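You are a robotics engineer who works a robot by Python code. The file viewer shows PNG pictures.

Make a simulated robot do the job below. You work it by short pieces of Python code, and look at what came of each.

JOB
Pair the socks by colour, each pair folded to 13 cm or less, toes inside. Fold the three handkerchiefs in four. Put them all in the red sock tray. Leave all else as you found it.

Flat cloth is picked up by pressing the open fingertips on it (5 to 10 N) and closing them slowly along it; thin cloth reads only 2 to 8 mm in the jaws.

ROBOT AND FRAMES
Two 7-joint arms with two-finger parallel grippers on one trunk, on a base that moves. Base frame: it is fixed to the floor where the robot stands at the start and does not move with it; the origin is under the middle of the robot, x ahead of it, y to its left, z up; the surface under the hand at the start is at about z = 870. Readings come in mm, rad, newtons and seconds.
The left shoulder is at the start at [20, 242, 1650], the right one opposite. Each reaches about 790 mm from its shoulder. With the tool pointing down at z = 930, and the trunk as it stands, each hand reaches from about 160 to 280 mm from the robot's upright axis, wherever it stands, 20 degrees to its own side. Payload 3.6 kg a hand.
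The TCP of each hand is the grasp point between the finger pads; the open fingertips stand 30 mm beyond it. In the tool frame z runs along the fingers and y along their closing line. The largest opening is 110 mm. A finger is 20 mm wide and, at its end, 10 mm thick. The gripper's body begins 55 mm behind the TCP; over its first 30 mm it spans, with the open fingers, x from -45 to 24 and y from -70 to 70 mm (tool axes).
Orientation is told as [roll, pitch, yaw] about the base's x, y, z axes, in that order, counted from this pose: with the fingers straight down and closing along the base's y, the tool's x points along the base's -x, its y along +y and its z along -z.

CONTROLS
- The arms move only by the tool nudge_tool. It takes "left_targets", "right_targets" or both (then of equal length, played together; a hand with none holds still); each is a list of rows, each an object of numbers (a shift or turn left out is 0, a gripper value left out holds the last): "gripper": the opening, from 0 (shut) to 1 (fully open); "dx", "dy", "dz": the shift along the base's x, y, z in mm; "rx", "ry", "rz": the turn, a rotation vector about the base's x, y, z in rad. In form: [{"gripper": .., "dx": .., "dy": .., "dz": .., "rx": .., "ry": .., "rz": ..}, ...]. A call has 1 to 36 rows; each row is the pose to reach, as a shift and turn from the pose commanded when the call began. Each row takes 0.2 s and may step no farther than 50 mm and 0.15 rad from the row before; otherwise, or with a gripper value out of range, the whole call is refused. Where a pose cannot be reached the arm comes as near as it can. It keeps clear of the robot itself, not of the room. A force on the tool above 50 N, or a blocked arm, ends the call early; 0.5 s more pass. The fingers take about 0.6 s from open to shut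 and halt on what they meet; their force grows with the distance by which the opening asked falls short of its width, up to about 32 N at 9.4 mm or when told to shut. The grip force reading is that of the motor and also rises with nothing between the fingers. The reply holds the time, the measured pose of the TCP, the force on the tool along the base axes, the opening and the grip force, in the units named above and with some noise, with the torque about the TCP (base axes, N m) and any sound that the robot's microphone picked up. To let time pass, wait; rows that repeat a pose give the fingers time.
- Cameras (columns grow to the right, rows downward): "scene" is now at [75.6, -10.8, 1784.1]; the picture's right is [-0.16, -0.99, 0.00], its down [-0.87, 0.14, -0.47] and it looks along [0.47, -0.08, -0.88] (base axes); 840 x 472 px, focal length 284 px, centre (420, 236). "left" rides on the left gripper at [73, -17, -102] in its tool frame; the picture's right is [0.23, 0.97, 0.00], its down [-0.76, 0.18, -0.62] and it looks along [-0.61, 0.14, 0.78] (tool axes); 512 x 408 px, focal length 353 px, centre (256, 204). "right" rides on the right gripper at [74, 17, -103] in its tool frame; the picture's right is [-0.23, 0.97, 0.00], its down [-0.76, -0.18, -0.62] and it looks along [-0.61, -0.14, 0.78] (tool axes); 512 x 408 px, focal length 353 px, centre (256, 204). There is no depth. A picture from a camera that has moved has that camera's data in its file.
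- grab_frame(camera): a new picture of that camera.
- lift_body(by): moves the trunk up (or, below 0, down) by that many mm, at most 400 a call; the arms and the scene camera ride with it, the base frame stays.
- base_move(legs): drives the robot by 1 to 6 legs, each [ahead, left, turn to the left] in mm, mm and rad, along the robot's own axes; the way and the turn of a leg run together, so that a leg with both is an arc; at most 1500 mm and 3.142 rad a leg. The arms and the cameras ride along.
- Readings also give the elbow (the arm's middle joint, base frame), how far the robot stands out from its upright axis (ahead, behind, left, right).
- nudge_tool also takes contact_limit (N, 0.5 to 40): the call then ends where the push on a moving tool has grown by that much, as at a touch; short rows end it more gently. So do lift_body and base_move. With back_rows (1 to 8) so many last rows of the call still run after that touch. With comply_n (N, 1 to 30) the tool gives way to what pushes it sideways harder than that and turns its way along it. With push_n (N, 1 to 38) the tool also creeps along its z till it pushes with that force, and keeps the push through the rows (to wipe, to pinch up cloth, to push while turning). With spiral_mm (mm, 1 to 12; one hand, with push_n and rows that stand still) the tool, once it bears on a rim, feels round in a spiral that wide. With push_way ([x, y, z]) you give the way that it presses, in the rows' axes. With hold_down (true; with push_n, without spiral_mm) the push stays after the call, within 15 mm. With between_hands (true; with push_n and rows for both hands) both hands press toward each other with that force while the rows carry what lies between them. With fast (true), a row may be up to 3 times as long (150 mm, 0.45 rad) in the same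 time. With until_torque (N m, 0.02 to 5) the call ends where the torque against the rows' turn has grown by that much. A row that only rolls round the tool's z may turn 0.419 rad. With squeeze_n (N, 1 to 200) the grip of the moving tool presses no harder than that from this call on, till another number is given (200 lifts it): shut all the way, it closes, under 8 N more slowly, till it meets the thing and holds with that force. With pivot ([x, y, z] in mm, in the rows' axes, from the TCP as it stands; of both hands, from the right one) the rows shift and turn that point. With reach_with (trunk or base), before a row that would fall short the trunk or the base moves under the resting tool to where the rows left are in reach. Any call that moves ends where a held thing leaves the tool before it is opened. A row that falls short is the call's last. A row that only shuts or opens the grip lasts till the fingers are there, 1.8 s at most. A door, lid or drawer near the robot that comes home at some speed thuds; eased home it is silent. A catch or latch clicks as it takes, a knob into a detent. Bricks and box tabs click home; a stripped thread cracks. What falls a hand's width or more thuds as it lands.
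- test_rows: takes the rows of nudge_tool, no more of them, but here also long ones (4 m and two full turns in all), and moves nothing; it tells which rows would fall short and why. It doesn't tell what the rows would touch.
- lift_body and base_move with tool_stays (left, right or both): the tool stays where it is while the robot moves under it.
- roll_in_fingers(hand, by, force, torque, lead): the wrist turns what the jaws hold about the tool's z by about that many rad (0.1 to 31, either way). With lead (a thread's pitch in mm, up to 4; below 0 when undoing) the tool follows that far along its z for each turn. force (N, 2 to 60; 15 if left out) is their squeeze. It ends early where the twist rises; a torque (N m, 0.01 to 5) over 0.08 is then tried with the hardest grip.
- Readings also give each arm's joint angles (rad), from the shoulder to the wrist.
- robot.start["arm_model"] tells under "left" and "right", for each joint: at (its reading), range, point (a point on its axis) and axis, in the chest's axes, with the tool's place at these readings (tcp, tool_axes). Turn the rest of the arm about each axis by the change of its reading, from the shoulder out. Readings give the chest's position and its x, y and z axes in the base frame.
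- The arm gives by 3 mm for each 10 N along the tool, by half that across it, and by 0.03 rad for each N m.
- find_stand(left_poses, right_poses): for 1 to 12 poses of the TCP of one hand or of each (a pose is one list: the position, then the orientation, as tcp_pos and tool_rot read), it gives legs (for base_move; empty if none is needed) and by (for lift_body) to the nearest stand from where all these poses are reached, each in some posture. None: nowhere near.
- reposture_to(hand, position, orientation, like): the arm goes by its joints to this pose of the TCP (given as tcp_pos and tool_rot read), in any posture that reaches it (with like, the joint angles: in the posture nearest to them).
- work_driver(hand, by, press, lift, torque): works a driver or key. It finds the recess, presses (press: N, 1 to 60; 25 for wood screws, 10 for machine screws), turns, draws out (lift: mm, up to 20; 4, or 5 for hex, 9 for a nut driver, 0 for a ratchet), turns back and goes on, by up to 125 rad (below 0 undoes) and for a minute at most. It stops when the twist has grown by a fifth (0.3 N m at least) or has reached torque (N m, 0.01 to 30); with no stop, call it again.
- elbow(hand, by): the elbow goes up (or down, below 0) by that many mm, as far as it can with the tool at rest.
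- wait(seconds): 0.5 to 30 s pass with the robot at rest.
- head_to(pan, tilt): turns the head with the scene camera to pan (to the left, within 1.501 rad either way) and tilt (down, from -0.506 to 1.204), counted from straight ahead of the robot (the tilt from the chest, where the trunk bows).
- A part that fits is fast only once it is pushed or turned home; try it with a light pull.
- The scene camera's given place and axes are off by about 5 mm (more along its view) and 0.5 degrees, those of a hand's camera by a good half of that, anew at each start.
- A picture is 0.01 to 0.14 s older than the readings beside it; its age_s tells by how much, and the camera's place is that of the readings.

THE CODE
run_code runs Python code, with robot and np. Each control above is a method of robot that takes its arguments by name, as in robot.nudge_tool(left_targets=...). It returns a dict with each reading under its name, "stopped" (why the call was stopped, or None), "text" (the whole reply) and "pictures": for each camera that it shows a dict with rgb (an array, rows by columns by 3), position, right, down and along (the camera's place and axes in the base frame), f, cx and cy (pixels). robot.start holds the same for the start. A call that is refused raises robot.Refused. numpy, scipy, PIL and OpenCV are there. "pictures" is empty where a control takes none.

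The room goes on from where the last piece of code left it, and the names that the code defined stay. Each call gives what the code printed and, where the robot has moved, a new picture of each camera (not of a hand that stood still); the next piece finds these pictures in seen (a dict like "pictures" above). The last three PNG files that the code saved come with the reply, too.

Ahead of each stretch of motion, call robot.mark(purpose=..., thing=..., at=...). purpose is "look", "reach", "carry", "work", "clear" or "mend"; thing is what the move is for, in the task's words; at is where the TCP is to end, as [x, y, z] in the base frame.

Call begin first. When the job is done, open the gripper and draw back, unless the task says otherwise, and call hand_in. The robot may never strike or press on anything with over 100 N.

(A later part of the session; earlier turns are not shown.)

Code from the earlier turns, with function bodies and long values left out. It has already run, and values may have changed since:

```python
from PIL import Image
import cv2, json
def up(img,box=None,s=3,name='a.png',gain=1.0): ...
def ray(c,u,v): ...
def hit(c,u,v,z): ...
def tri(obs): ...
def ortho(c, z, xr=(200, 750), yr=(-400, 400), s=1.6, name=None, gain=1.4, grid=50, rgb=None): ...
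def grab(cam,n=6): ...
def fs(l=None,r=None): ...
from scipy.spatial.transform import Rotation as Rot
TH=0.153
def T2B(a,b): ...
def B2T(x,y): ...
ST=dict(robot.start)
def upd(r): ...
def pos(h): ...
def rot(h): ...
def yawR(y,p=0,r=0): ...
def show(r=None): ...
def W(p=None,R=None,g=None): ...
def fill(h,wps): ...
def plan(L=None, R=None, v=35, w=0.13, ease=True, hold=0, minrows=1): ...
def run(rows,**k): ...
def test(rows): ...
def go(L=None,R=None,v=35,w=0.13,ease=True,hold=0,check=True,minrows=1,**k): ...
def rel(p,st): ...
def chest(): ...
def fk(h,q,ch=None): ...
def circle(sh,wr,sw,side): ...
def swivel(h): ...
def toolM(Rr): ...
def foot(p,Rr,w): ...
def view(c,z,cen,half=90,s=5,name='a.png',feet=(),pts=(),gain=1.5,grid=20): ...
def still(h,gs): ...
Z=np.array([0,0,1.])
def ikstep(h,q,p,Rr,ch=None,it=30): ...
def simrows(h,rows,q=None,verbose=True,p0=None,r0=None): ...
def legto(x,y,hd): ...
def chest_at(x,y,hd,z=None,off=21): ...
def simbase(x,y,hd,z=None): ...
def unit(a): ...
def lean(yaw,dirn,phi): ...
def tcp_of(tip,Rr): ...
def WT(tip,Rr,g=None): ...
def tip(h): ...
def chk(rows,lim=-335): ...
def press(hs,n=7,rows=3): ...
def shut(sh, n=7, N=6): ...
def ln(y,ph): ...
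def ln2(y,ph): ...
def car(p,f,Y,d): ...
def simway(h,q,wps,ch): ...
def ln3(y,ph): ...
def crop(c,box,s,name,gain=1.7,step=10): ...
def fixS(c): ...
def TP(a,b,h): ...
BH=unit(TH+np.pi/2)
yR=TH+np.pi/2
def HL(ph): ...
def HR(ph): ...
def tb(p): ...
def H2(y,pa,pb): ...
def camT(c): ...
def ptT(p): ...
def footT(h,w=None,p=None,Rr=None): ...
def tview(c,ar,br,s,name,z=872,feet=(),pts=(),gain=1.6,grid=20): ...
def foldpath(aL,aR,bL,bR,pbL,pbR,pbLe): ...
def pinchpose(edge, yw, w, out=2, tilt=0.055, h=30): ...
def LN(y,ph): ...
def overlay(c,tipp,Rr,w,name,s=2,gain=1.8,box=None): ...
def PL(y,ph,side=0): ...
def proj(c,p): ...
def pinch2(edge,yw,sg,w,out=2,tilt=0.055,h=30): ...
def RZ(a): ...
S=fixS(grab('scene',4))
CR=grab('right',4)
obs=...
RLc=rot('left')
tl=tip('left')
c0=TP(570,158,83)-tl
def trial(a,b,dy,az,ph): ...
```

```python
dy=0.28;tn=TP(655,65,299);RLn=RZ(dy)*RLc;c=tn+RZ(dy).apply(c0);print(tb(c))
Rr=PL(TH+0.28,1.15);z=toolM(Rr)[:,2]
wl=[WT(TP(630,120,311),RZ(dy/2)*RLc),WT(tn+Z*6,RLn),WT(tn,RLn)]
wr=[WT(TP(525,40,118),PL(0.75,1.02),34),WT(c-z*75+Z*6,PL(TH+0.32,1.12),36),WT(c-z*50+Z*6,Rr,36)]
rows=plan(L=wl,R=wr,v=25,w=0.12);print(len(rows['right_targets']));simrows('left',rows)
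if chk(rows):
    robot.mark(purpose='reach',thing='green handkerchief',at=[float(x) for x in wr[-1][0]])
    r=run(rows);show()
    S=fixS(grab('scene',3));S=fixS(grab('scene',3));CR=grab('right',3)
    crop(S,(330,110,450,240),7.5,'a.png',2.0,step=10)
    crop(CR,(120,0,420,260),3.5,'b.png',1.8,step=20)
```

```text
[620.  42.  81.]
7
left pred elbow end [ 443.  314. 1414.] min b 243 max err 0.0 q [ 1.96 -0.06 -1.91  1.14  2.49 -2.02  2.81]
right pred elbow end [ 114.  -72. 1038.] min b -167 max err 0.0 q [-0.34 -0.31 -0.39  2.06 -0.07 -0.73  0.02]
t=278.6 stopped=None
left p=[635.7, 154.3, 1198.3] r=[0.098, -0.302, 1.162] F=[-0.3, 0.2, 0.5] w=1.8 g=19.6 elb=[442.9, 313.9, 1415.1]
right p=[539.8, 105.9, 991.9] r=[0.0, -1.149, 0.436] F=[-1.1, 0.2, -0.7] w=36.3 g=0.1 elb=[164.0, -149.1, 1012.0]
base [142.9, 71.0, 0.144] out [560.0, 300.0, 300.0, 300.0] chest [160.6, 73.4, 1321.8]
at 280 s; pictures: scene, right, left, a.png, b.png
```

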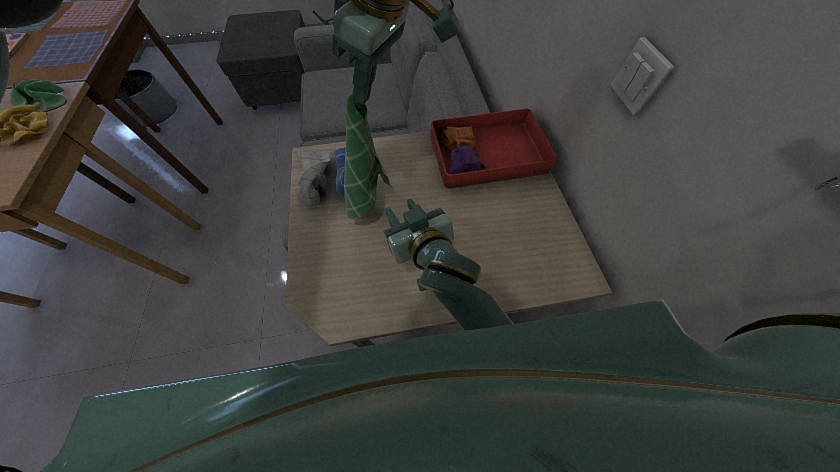

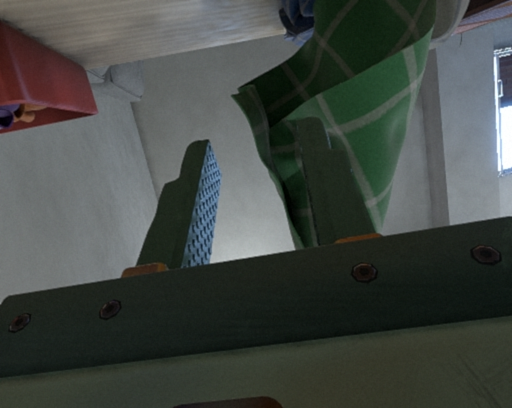

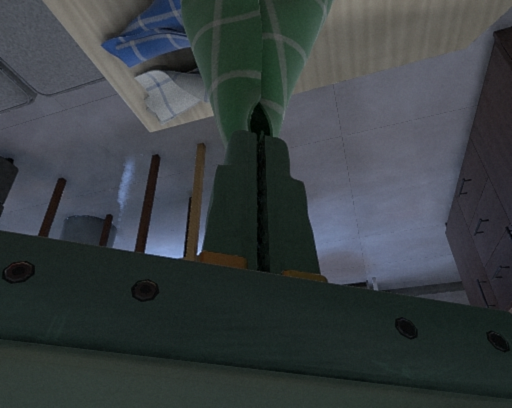

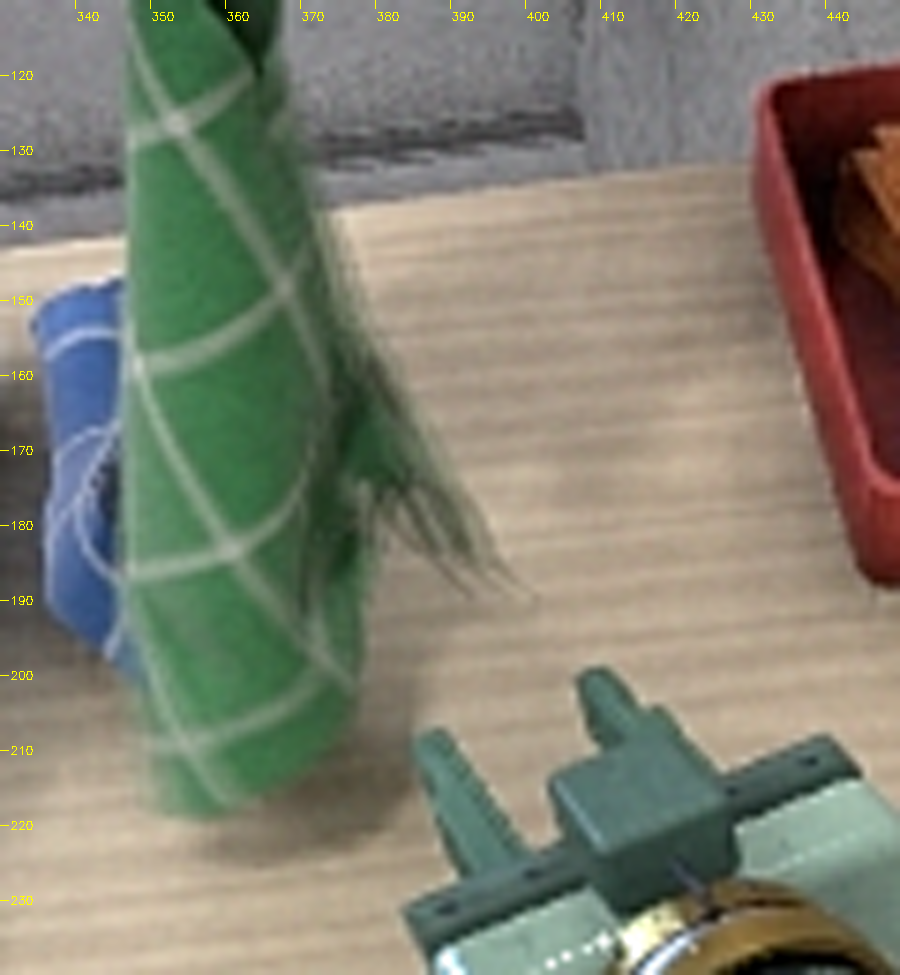

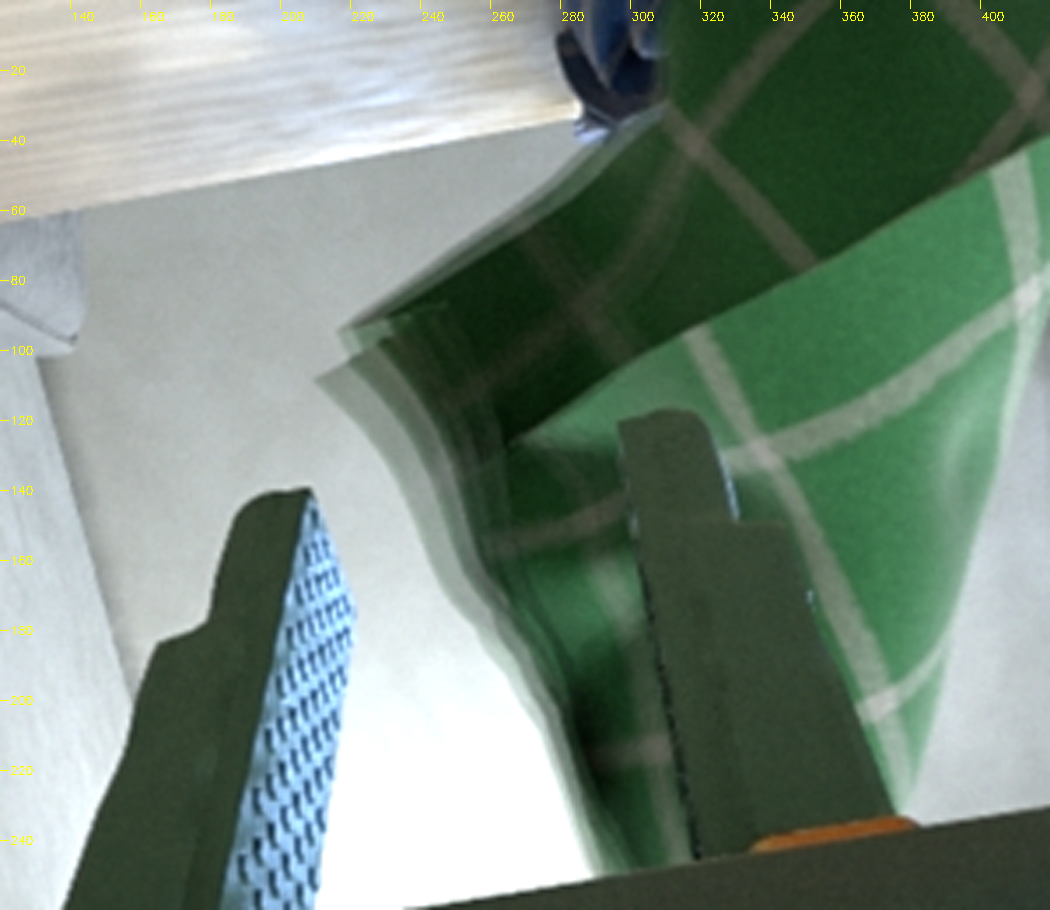

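```python
ims=[];Ss=[];Cs=[]
for i in range(6):
    s_=fixS(grab('scene',1));c_=grab('right',1);Ss.append(s_);Cs.append(c_)
a=np.hstack([cv2.resize(np.clip(s_['rgb'][160:205,365:410]*2.0,0,255).astype(np.uint8),None,fx=5,fy=5,interpolation=cv2.INTER_CUBIC) for s_ in Ss])
b=np.hstack([cv2.resize(np.clip(c_['rgb'][70:182,190:302]*2.0,0,255).astype(np.uint8),(225,225),interpolation=cv2.INTER_CUBIC) for c_ in Cs])
Image.fromarray(np.vstack([a,b])).save('a.png')
crop(Ss[-1],(360,150,420,210),14,'b.png',2.0,step=5);crop(Cs[-1],(190,60,330,200),6,'c.png',2.2,step=10)
```

```text
at 281 s; pictures: a.png, b.png, c.png
```

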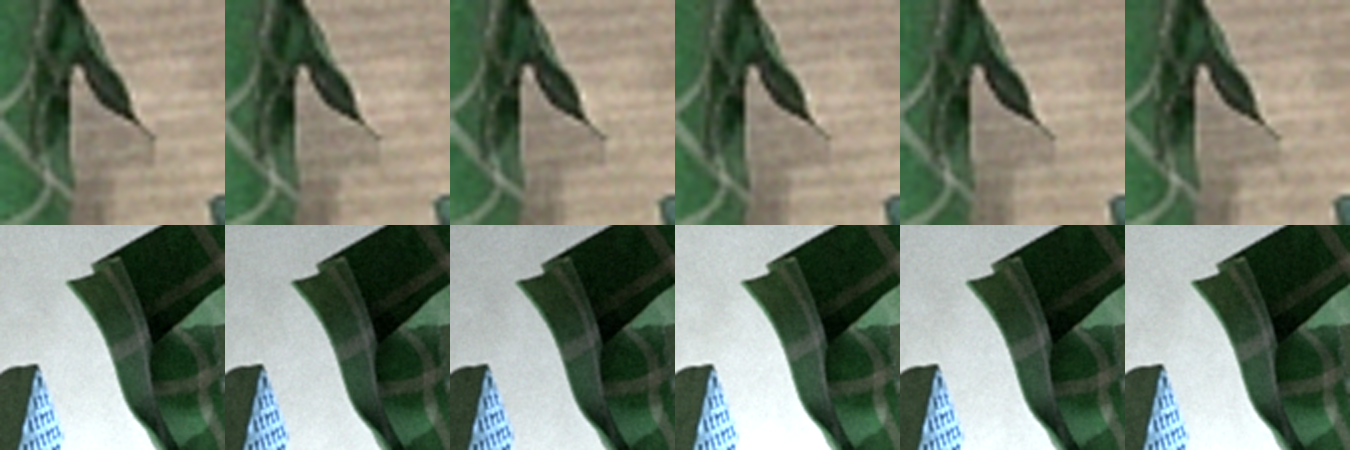

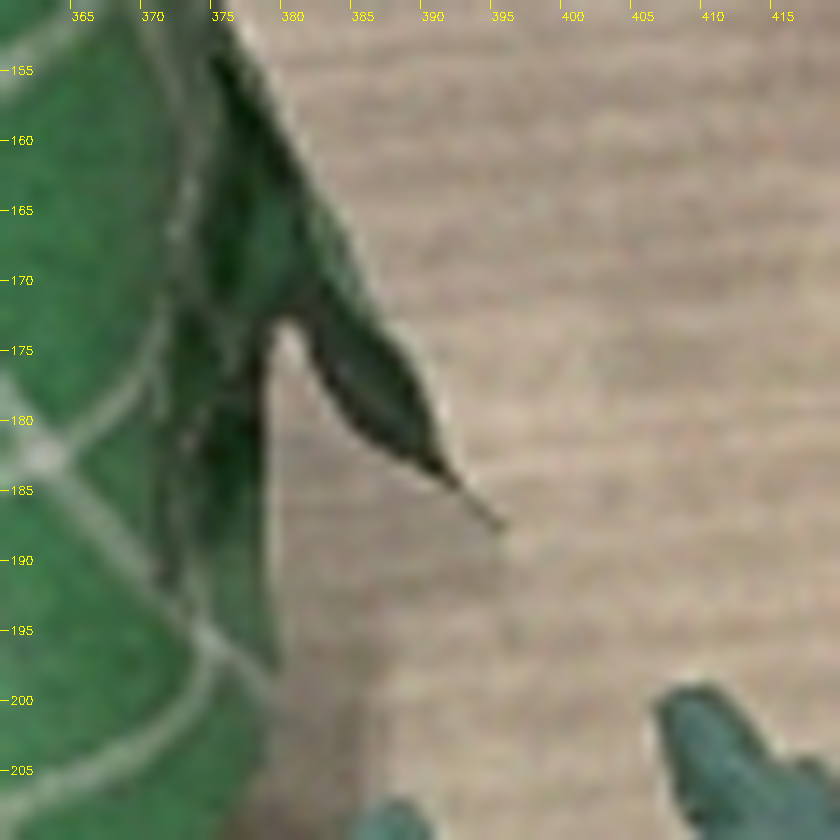

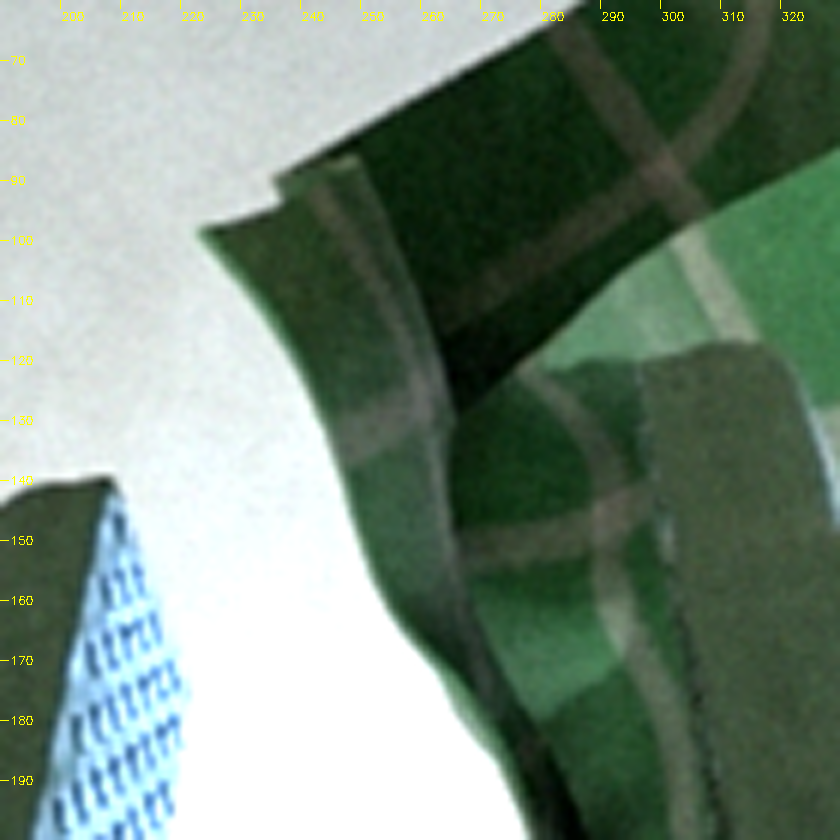

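```python
cc,e=tri([(Ss[-1],395.8,187.5),(Cs[-1],222.5,98)]);print(tb(cc),e)
Rr=PL(TH+0.32,1.2);M=toolM(Rr);z=M[:,2]
tg=cc+z*21-M[:,0]*8+M[:,1]*2;print(tb(tg),tb(tip('right')))
wr=[WT(tg-z*32,Rr,34),WT(tg-z*4,Rr,28),WT(tg,Rr,14),WT(tg+z*0.5,Rr,0)]
rows=plan(R=wr,v=[20,14,4,0.5],ease=False,hold=1);print(len(rows['right_targets']))
if max(e)<4 and chk(rows):
    robot.mark(purpose='reach',thing='green handkerchief',at=[float(x) for x in wr[-1][0]])
    r=run(rows);show()
    S=fixS(grab('scene',2));CR=grab('right',2)
    crop(S,(330,110,450,240),7.5,'a.png',2.0,step=10)
    crop(CR,(120,0,420,260),3.5,'b.png',1.8,step=20)
```

```text
[644.  28.  79.] [np.float64(0.4), np.float64(0.4)]
[665.  37.  79.] [576.  30. 108.]
9
right pred elbow end [ 247. -140. 1010.] min b -185 max err 0.0 q [ 0.09 -0.01 -0.54  1.71 -0.2  -0.68  0.58]
t=283.8 stopped=None
left p=[635.7, 154.4, 1198.5] r=[0.098, -0.301, 1.163] F=[-0.3, 0.5, 0.2] w=1.8 g=19.8 elb=[442.9, 313.9, 1415.1]
right p=[627.2, 124.5, 961.4] r=[-0.007, -1.203, 0.476] F=[-0.9, 0.4, -0.7] w=1.8 g=31.9 elb=[244.0, -138.1, 1009.9]
base [142.9, 71.0, 0.144] out [560.0, 300.0, 300.0, 300.0] chest [160.6, 73.4, 1321.8]
at 284 s; pictures: scene, right, a.png, b.png
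```

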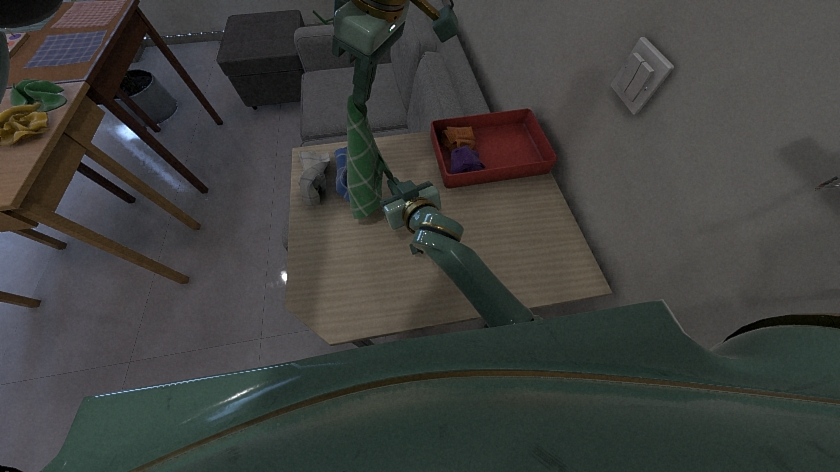

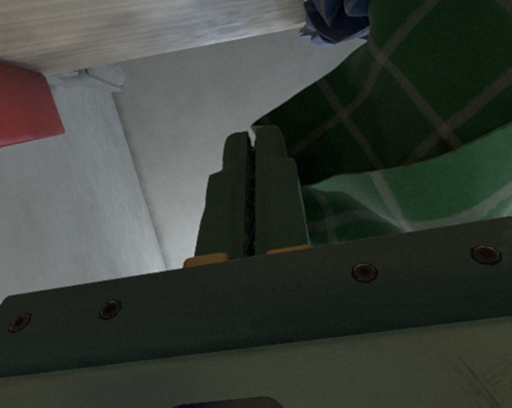

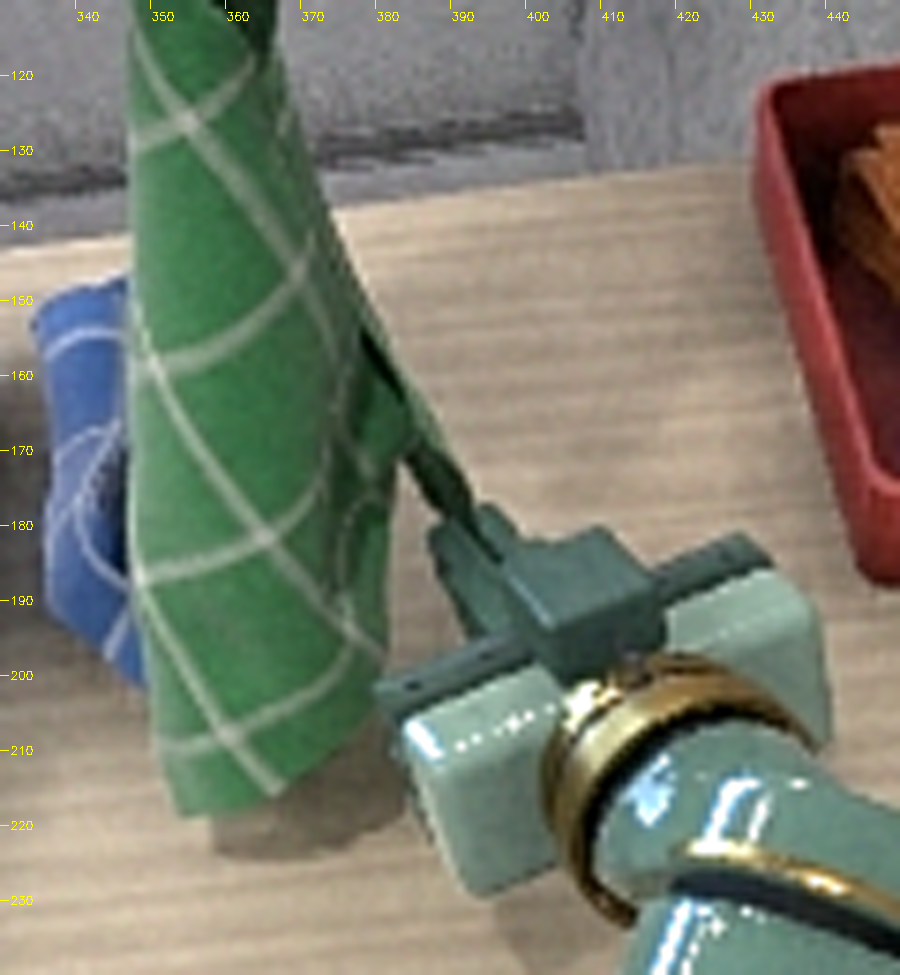

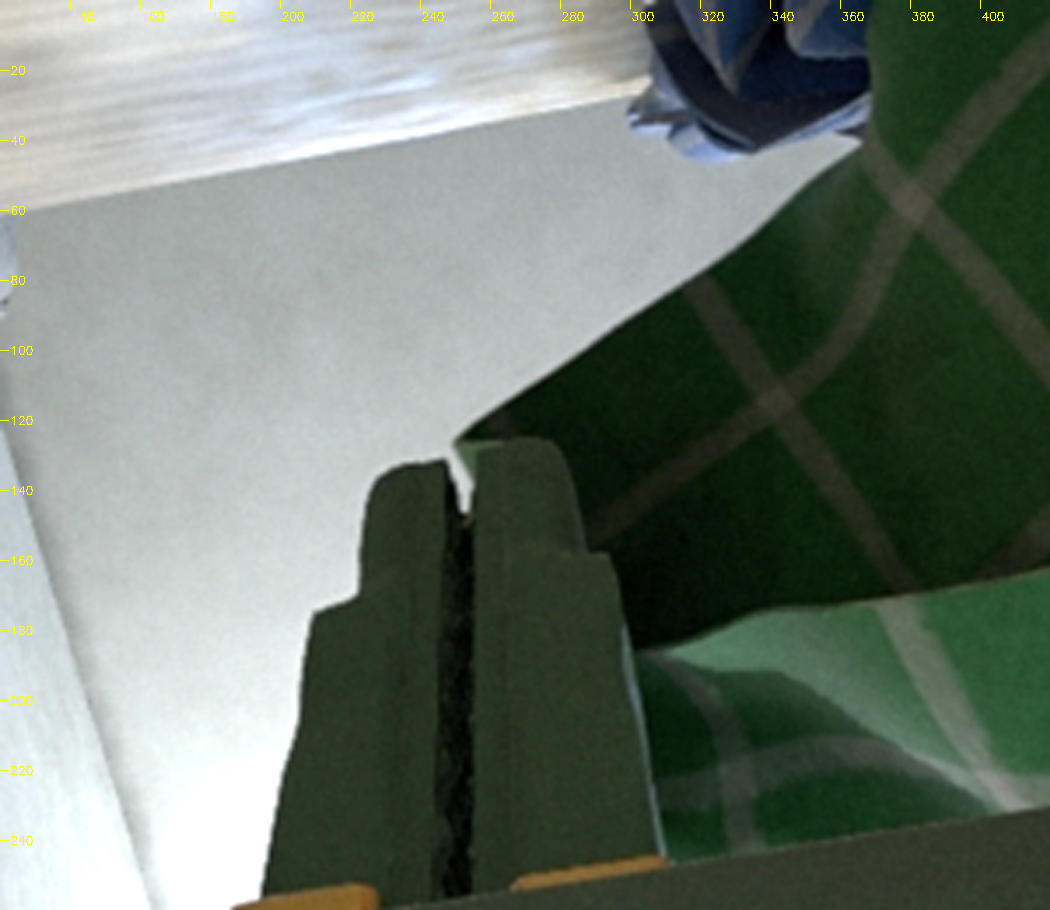

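```python
print(np.linalg.norm(tip('left')-tip('right')))
def slerp(Ra,Rb,f): return Rot.from_rotvec((Rb*Ra.inv()).as_rotvec()*f)*Ra
def spread(RLe,RRe,aL=600,bL=165,h=272,sep=216,slack=12,n=4,bulge=(0,0,0)):
    l0,r0=tip('left'),tip('right');l1=TP(aL,bL,h);v0=r0-l0;v1=-BH*sep
    L=[];Rw=[];RLs,RRs=rot('left'),rot('right')
    for f in np.linspace(0,1,n+1)[1:]:
        l=l0+(l1-l0)*f+np.array(bulge)*np.sin(np.pi*f)
        u0,u1=v0/np.linalg.norm(v0),v1/sep;om=np.arccos(u0@u1)
        u=(np.sin((1-f)*om)*u0+np.sin(f*om)*u1)/np.sin(om)
        d=np.linalg.norm(v0)*(1-f)+sep*f-slack*np.sin(np.pi*f)**.5
        L.append(WT(l,slerp(RLs,RLe,f)));Rw.append(WT(l+u*d,slerp(RRs,RRe,f)))
    return L,Rw
for yl,pb in [(1.3,-0.7),(1.5,-0.7),(1.72,-0.7),(1.72,-1.0),(1.4,-0.4)]:
    L_,R_=spread(H2(yl,0.3,pb),H2(yR,0.3,-0.1))
    rows=plan(L=L_,R=R_,v=35);t=test(rows);print(yl,pb,len(rows['left_targets']),t[:300] if 'short' in t else 'ok');simrows('left',rows);simrows('right',rows)
```

```text
221.52781639189874
1.3 -0.7 14 ok
left pred elbow end [ 289.  593. 1310.] min b 257 max err 0.0 q [ 1.56  1.03 -1.55  2.12  1.81 -0.94  2.58]
right pred elbow end [ 513. -213. 1237.] min b -289 max err 0.0 q [ 1.3   0.39 -1.09  1.95  2.27 -2.78  0.93]
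1.5 -0.7 14 ok
left pred elbow end [ 289.  593. 1315.] min b 257 max err 0.0 q [ 1.6   1.03 -1.6   2.12  1.81 -0.92  2.78]
right pred elbow end [ 513. -213. 1237.] min b -289 max err 0.0 q [ 1.3   0.39 -1.09  1.95  2.27 -2.78  0.93]
1.72 -0.7 14 ok
left pred elbow end [ 289.  593. 1322.] min b 256 max err 0.1 q [ 1.64  1.03 -1.65  2.12  1.81 -0.89  2.99]
right pred elbow end [ 513. -213. 1237.] min b -289 max err 0.0 q [ 1.3   0.39 -1.09  1.95  2.27 -2.78  0.93]
1.72 -1.0 14 ok
left pred elbow end [ 257.  606. 1285.] min b 259 max err 0.0 q [ 1.38  1.13 -1.5   2.08  2.02 -0.61  2.56]
right pred elbow end [ 513. -213. 1237.] min b -289 max err 0.0 q [ 1.3   0.39 -1.09  1.95  2.27 -2.78  0.93]
1.4 -0.4 14 ok
left pred elbow end [ 330.  566. 1353.] min b 255 max err 0.0 q [ 1.78  0.87 -1.7   2.11  1.81 -1.23  2.94]
right pred elbow end [ 513. -213. 1237.] min b -289 max err 0.0 q [ 1.3   0.39 -1.09  1.95  2.27 -2.78  0.93]
at 284 s; pictures: scene
```

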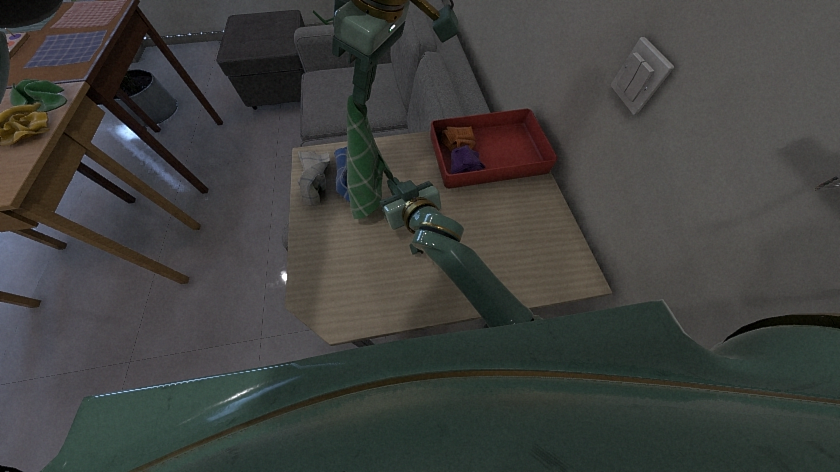

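```python
def chain(h,poses):
    q=ST[h+'_joint angles'];p0,r0=pos(h),rot(h);out=[]
    for p,Rr,_ in poses:
        for f in np.linspace(0,1,7)[1:]:
            q,e=ikstep(h,q,p0+(p-p0)*f,slerp(r0,Rr,f))
        p0,r0=p,Rr;print(h,tb(p),np.round(q,2),round(e,1),'elb',tb(fk(h,q)[2][3]))
yl=1.5;pbl=-0.75
L_,R_=spread(H2(yl,0.1,pbl),H2(yR,0.1,0.0),aL=605)
pth=[(595,218,.1),(555,178,.15),(500,130,.2),(450,88,.2),(520,94,0),(570,84,-.08),(610,52,-.17),(630,11,-.26)]
chain('left',L_[-1:]+[WT(TP(a,165,h),H2(yl,p,pbl)) for a,h,p in pth])
chain('right',R_+[WT(TP(a,-51,h),H2(yR,p,0)) for a,h,p in pth])
```

```text
left [602. 185. 294.] [ 1.53  0.97 -1.51  1.91  2.22 -1.08  2.48] 0.0 elb [391. 530. 433.]
left [592. 185. 240.] [ 1.42  0.98 -1.54  1.93  2.1  -0.96  2.41] 0.0 elb [385. 532. 410.]
left [551. 185. 200.] [ 1.33  1.06 -1.6   2.1   1.81 -0.79  2.51] 0.0 elb [362. 547. 396.]
left [494. 185. 152.] [ 1.16  1.13 -1.66  2.25  1.35 -0.63  2.72] 0.0 elb [333. 559. 375.]
left [444. 185. 110.] [ 0.96  1.16 -1.67  2.31  1.   -0.56  2.86] 0.0 elb [310. 563. 353.]
left [520. 185. 116.] [ 1.23  0.99 -1.74  1.96  1.95 -0.7   2.2 ] 0.0 elb [370. 534. 370.]
left [572. 185. 106.] [ 1.22  0.85 -1.67  1.67  2.26 -0.91  2.01] 0.0 elb [400. 504. 357.]
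left [615. 185.  74.] [ 1.17  0.66 -1.62  1.28  2.47 -1.14  1.85] 0.0 elb [428. 458. 333.]
left [638. 185.  32.] [ 1.11  0.45 -1.59  0.85  2.63 -1.39  1.71] 0.0 elb [447. 397. 305.]
right [630. -20. 124.] [ 0.27  0.28 -0.61  1.95  0.48 -1.2   0.38] 0.0 elb [ 275. -264.  156.]
right [621. -51. 172.] [ 0.51  0.39 -0.61  2.03  1.06 -1.76  0.35] 0.0 elb [ 338. -297.  194.]
right [612. -60. 233.] [ 0.86  0.42 -0.73  1.96  1.68 -2.31  0.54] 0.0 elb [ 414. -304.  262.]
right [602. -51. 302.] [ 1.34  0.41 -1.07  1.79  2.31 -2.56  0.69] 0.0 elb [ 476. -296.  379.]
right [592. -51. 248.] [ 1.16  0.4  -1.03  1.84  2.14 -2.55  0.65] 0.0 elb [ 460. -295.  330.]
right [551. -51. 208.] [ 1.01  0.45 -1.05  2.03  1.99 -2.53  0.72] 0.0 elb [ 435. -307.  292.]
right [494. -51. 159.] [ 0.81  0.48 -1.11  2.22  1.76 -2.51  0.78] 0.0 elb [ 395. -317.  249.]
right [444. -51. 117.] [ 0.63  0.5  -1.17  2.3   1.55 -2.48  0.78] 0.0 elb [ 353. -322.  215.]
right [520. -51. 124.] [ 0.78  0.43 -1.03  1.95  1.82 -2.44  0.55] 0.0 elb [ 395. -301.  239.]
right [572. -51. 114.] [ 0.83  0.33 -0.95  1.66  1.82 -2.43  0.35] 0.0 elb [ 411. -273.  243.]
right [615. -51.  82.] [ 0.85  0.19 -0.87  1.3   1.69 -2.36  0.08] 0.0 elb [ 423. -232.  245.]
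right [638. -51.  40.] [ 0.9   0.06 -0.83  0.9   1.53 -2.19 -0.22] 0.0 elb [ 436. -192.  257.]
at 284 s; pictures: none, as the robot has not moved
```

```python
L_,R_=spread(H2(yl,0.1,pbl),H2(yR,0.1,0.0),aL=598,h=268)
rows=plan(L=L_,R=R_,v=30);print(len(rows['left_targets']))
if chk(rows):
    robot.mark(purpose='work',thing='green handkerchief',at=[float(x) for x in R_[-1][0]])
    r=run(rows);show()
    S=fixS(grab('scene',2));CR=grab('right',2);CL=grab('left',2)
    crop(S,(270,90,500,290),4.5,'a.png',2.0,step=20)
    up(CR['rgb'],None,1.5,'b.png',1.6);up(CL['rgb'],None,1.5,'c.png',1.6)
```

```text
14
right pred elbow end [ 514. -222. 1247.] min b -305 max err 0.0 q [ 1.33  0.42 -1.07  1.82  2.31 -2.56  0.71]
t=287.6 stopped=None
left p=[560.5, 274.0, 1162.5] r=[-0.297, 0.703, 1.433] F=[-0.3, 0.1, 0.6] w=1.8 g=19.0 elb=[301.0, 585.7, 1301.1]
right p=[595.6, 40.1, 1170.0] r=[-0.098, -0.002, 1.719] F=[-0.4, 0.3, -0.4] w=1.8 g=31.6 elb=[515.0, -226.9, 1260.0]
base [142.9, 70.9, 0.144] out [500.0, 300.0, 550.0, 420.0] chest [160.3, 73.4, 1322.2]
at 288 s; pictures: scene, right, left, a.png, b.png, c.png
```

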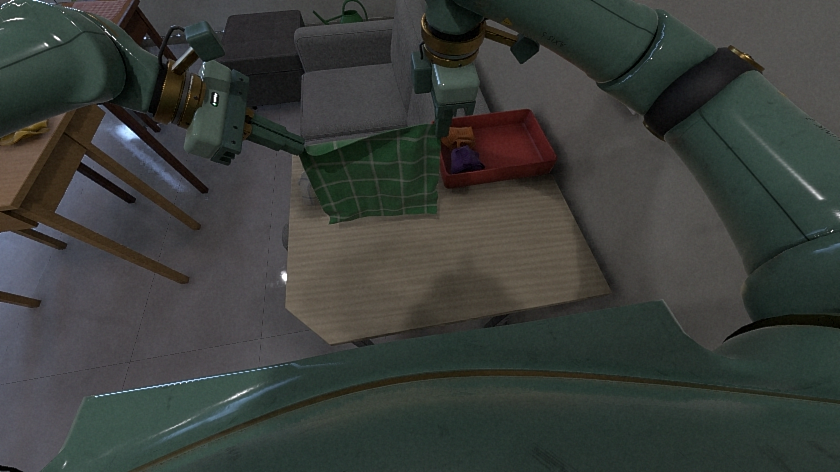

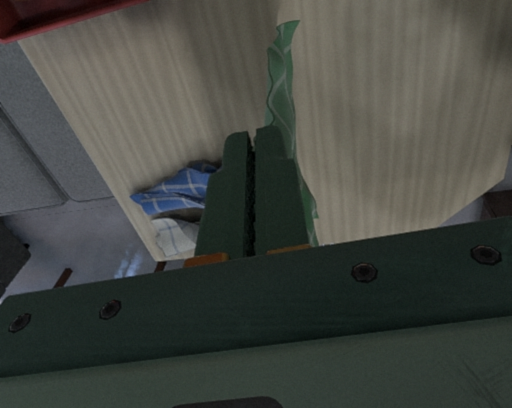

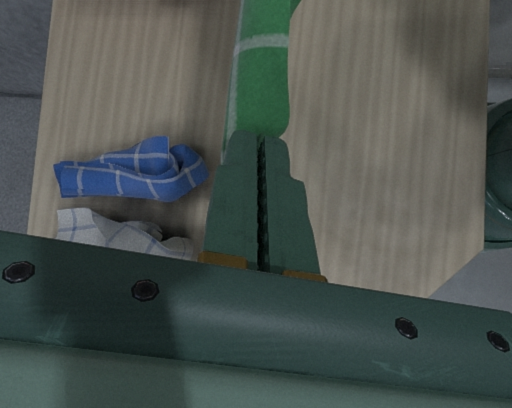

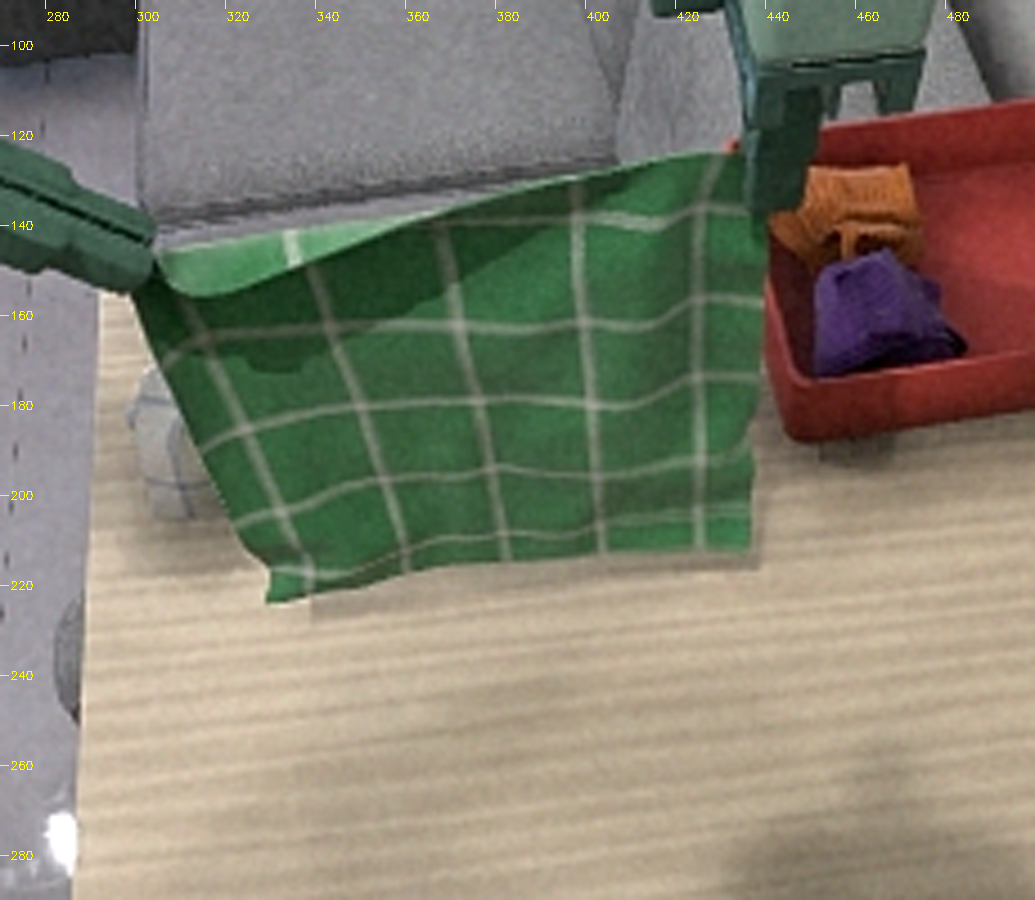

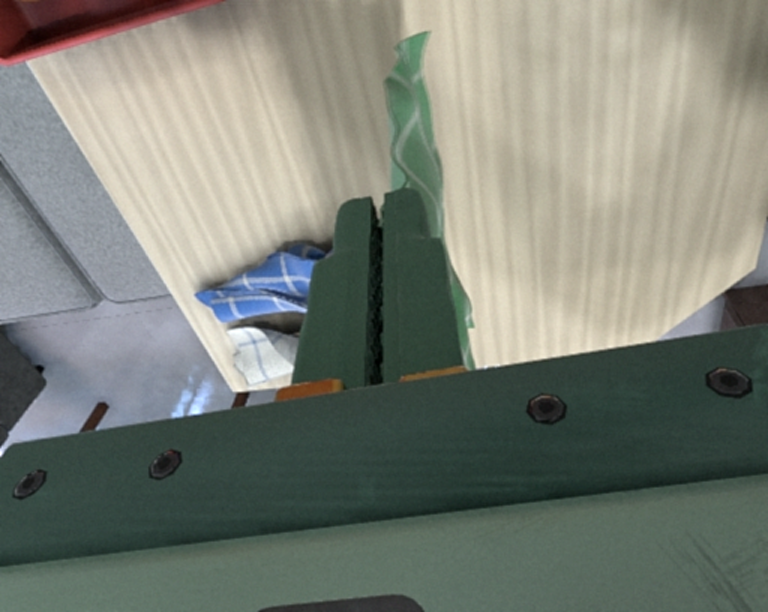

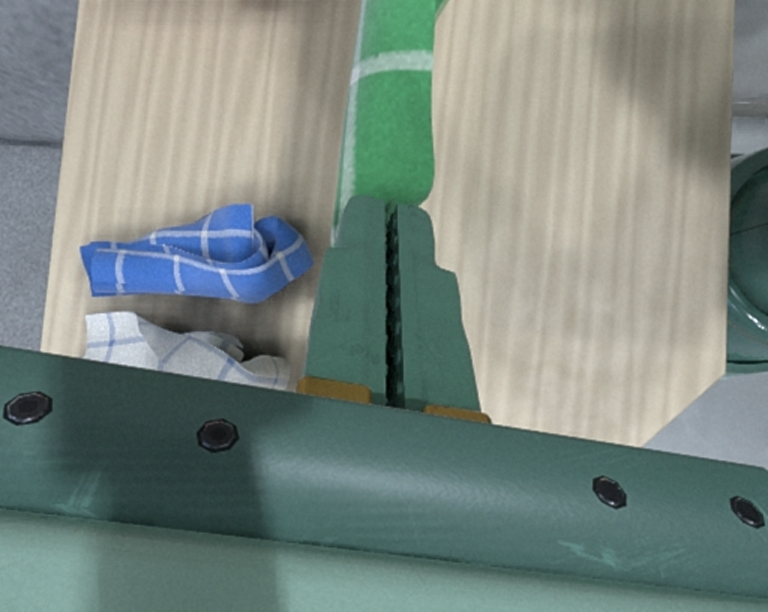

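```python
pth=[(596,220,.1),(558,180,.13),(503,131,.16),(450,88,.16)]
L_=[WT(TP(a,166,h),H2(yl,p,pbl)) for a,h,p in pth];R_=[WT(TP(a,-52,h),H2(yR,p,0.03)) for a,h,p in pth]
rows=plan(L=L_,R=R_,v=[25,28,30,30]);print(len(rows['left_targets']))
if chk(rows):
    robot.mark(purpose='work',thing='green handkerchief',at=[float(x) for x in R_[-1][0]])
    r=run(rows);show()
    S=fixS(grab('scene',6));CR=grab('right',2);CL=grab('left',2)
    tview(S,(420,700),(-110,230),3,'a.png',z=874,gain=1.8)
    up(CR['rgb'],None,1.5,'b.png',1.6);up(CL['rgb'],None,1.5,'c.png',1.6)
```

```text
10
right pred elbow end [ 410. -274. 1103.] min b -334 max err 0.0 q [ 0.7   0.55 -1.2   2.29  1.55 -2.34  0.72]
t=291.7 stopped=None
left p=[411.3, 251.5, 981.3] r=[-0.349, 0.691, 1.43] F=[-0.5, 0.0, 0.3] w=1.8 g=19.9 elb=[222.0, 603.1, 1224.1]
right p=[448.5, 16.2, 990.0] r=[-0.154, -0.026, 1.724] F=[-0.5, -0.2, -0.2] w=1.8 g=32.6 elb=[413.9, -273.8, 1106.0]
base [142.9, 71.0, 0.144] out [350.0, 300.0, 580.0, 450.0] chest [160.4, 73.8, 1321.5]
at 292 s; pictures: scene, right, left, a.png, b.png, c.png
```

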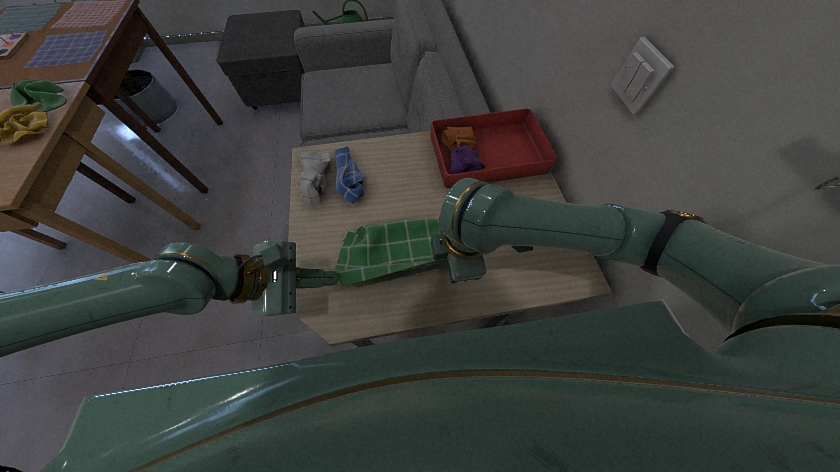

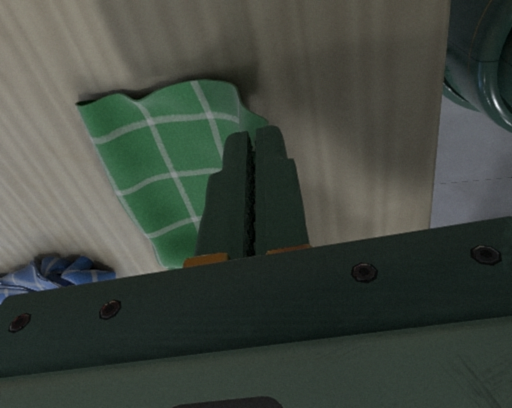

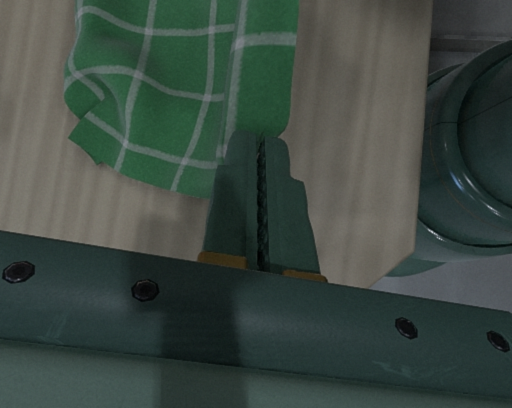

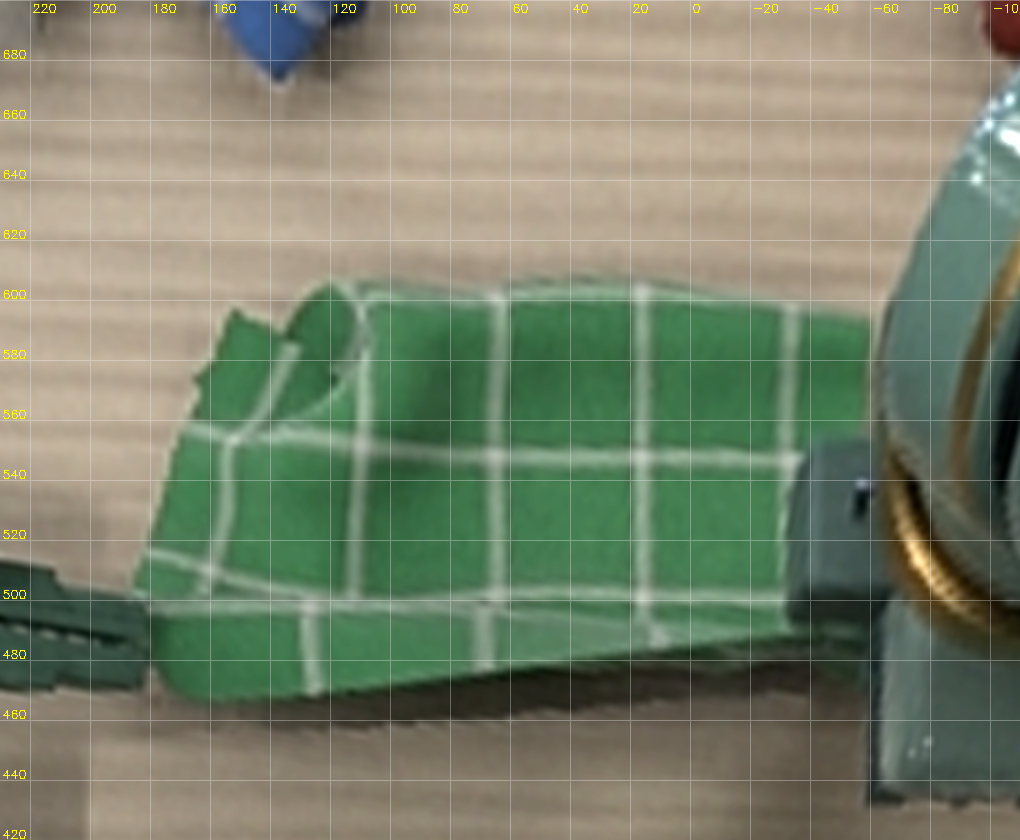

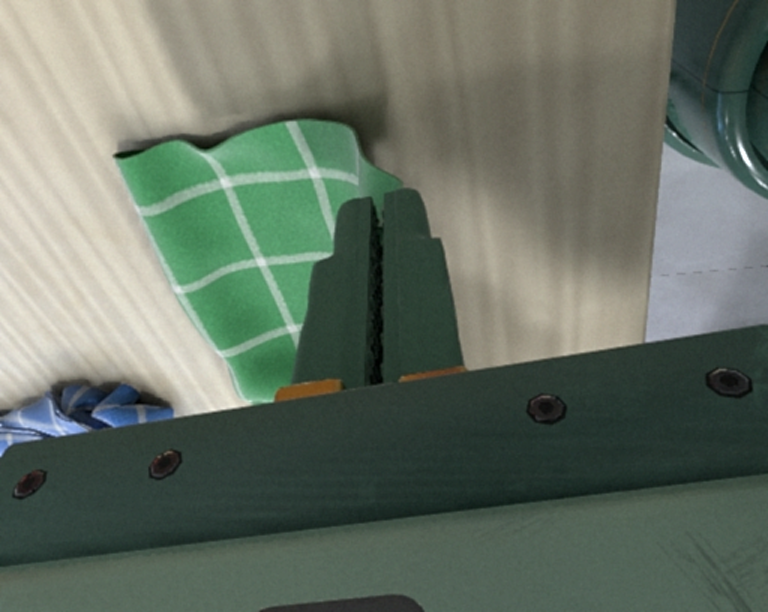

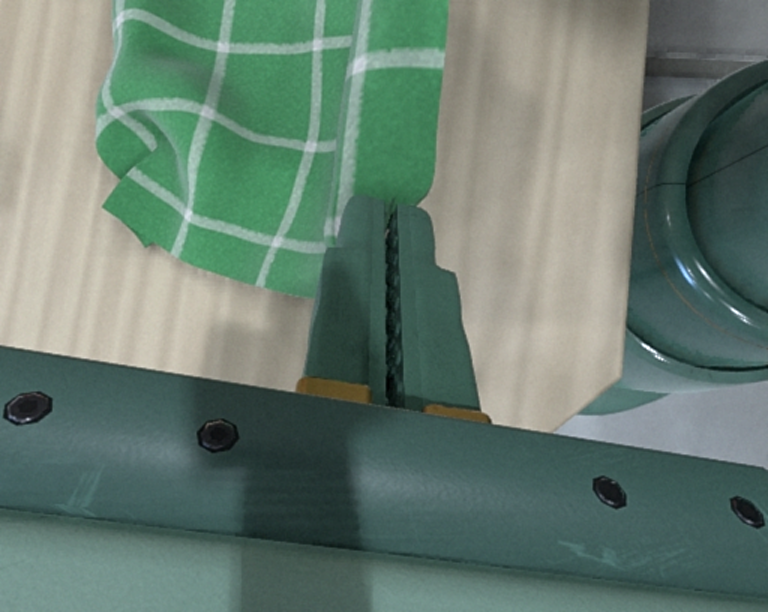

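```python
pth=[(510,140,.13),(570,205,.1),(605,240,.1),(618,254,.1)]
L_=[WT(TP(a,166,h),H2(yl,p,pbl)) for a,h,p in pth];R_=[WT(TP(a,-52,h-4),H2(yR,p,0.03)) for a,h,p in pth]
rows=plan(L=L_,R=R_,v=[35,32,20,8]);print(len(rows['left_targets']))
if chk(rows):
    robot.mark(purpose='mend',thing='green handkerchief',at=[float(x) for x in R_[-1][0]])
    r=run(rows);show()
    S=fixS(grab('scene',1));CR=grab('right',1);S2=fixS(grab('scene',1))
    crop(S,(290,120,470,250),5.5,'a.png',2.0,step=20);crop(S2,(290,120,470,250),5.5,'c.png',2.0,step=20)
    up(CR['rgb'],None,1.5,'b.png',1.6)
```

```text
11
right pred elbow end [ 511. -222. 1234.] min b -332 max err 0.0 q [ 1.28  0.41 -1.06  1.75  2.17 -2.46  0.55]
t=294.8 stopped=None
left p=[579.6, 278.4, 1147.8] r=[-0.302, 0.71, 1.429] F=[-0.6, 0.0, 0.6] w=1.8 g=20.0 elb=[310.1, 580.1, 1294.0]
right p=[615.3, 41.7, 1151.5] r=[-0.112, -0.032, 1.728] F=[-0.5, -0.2, -0.1] w=1.8 g=32.1 elb=[510.1, -223.0, 1232.9]
base [142.9, 71.0, 0.144] out [520.0, 300.0, 550.0, 420.0] chest [160.4, 73.9, 1321.4]
at 295 s; pictures: scene, right, left, a.png, c.png, b.png
```

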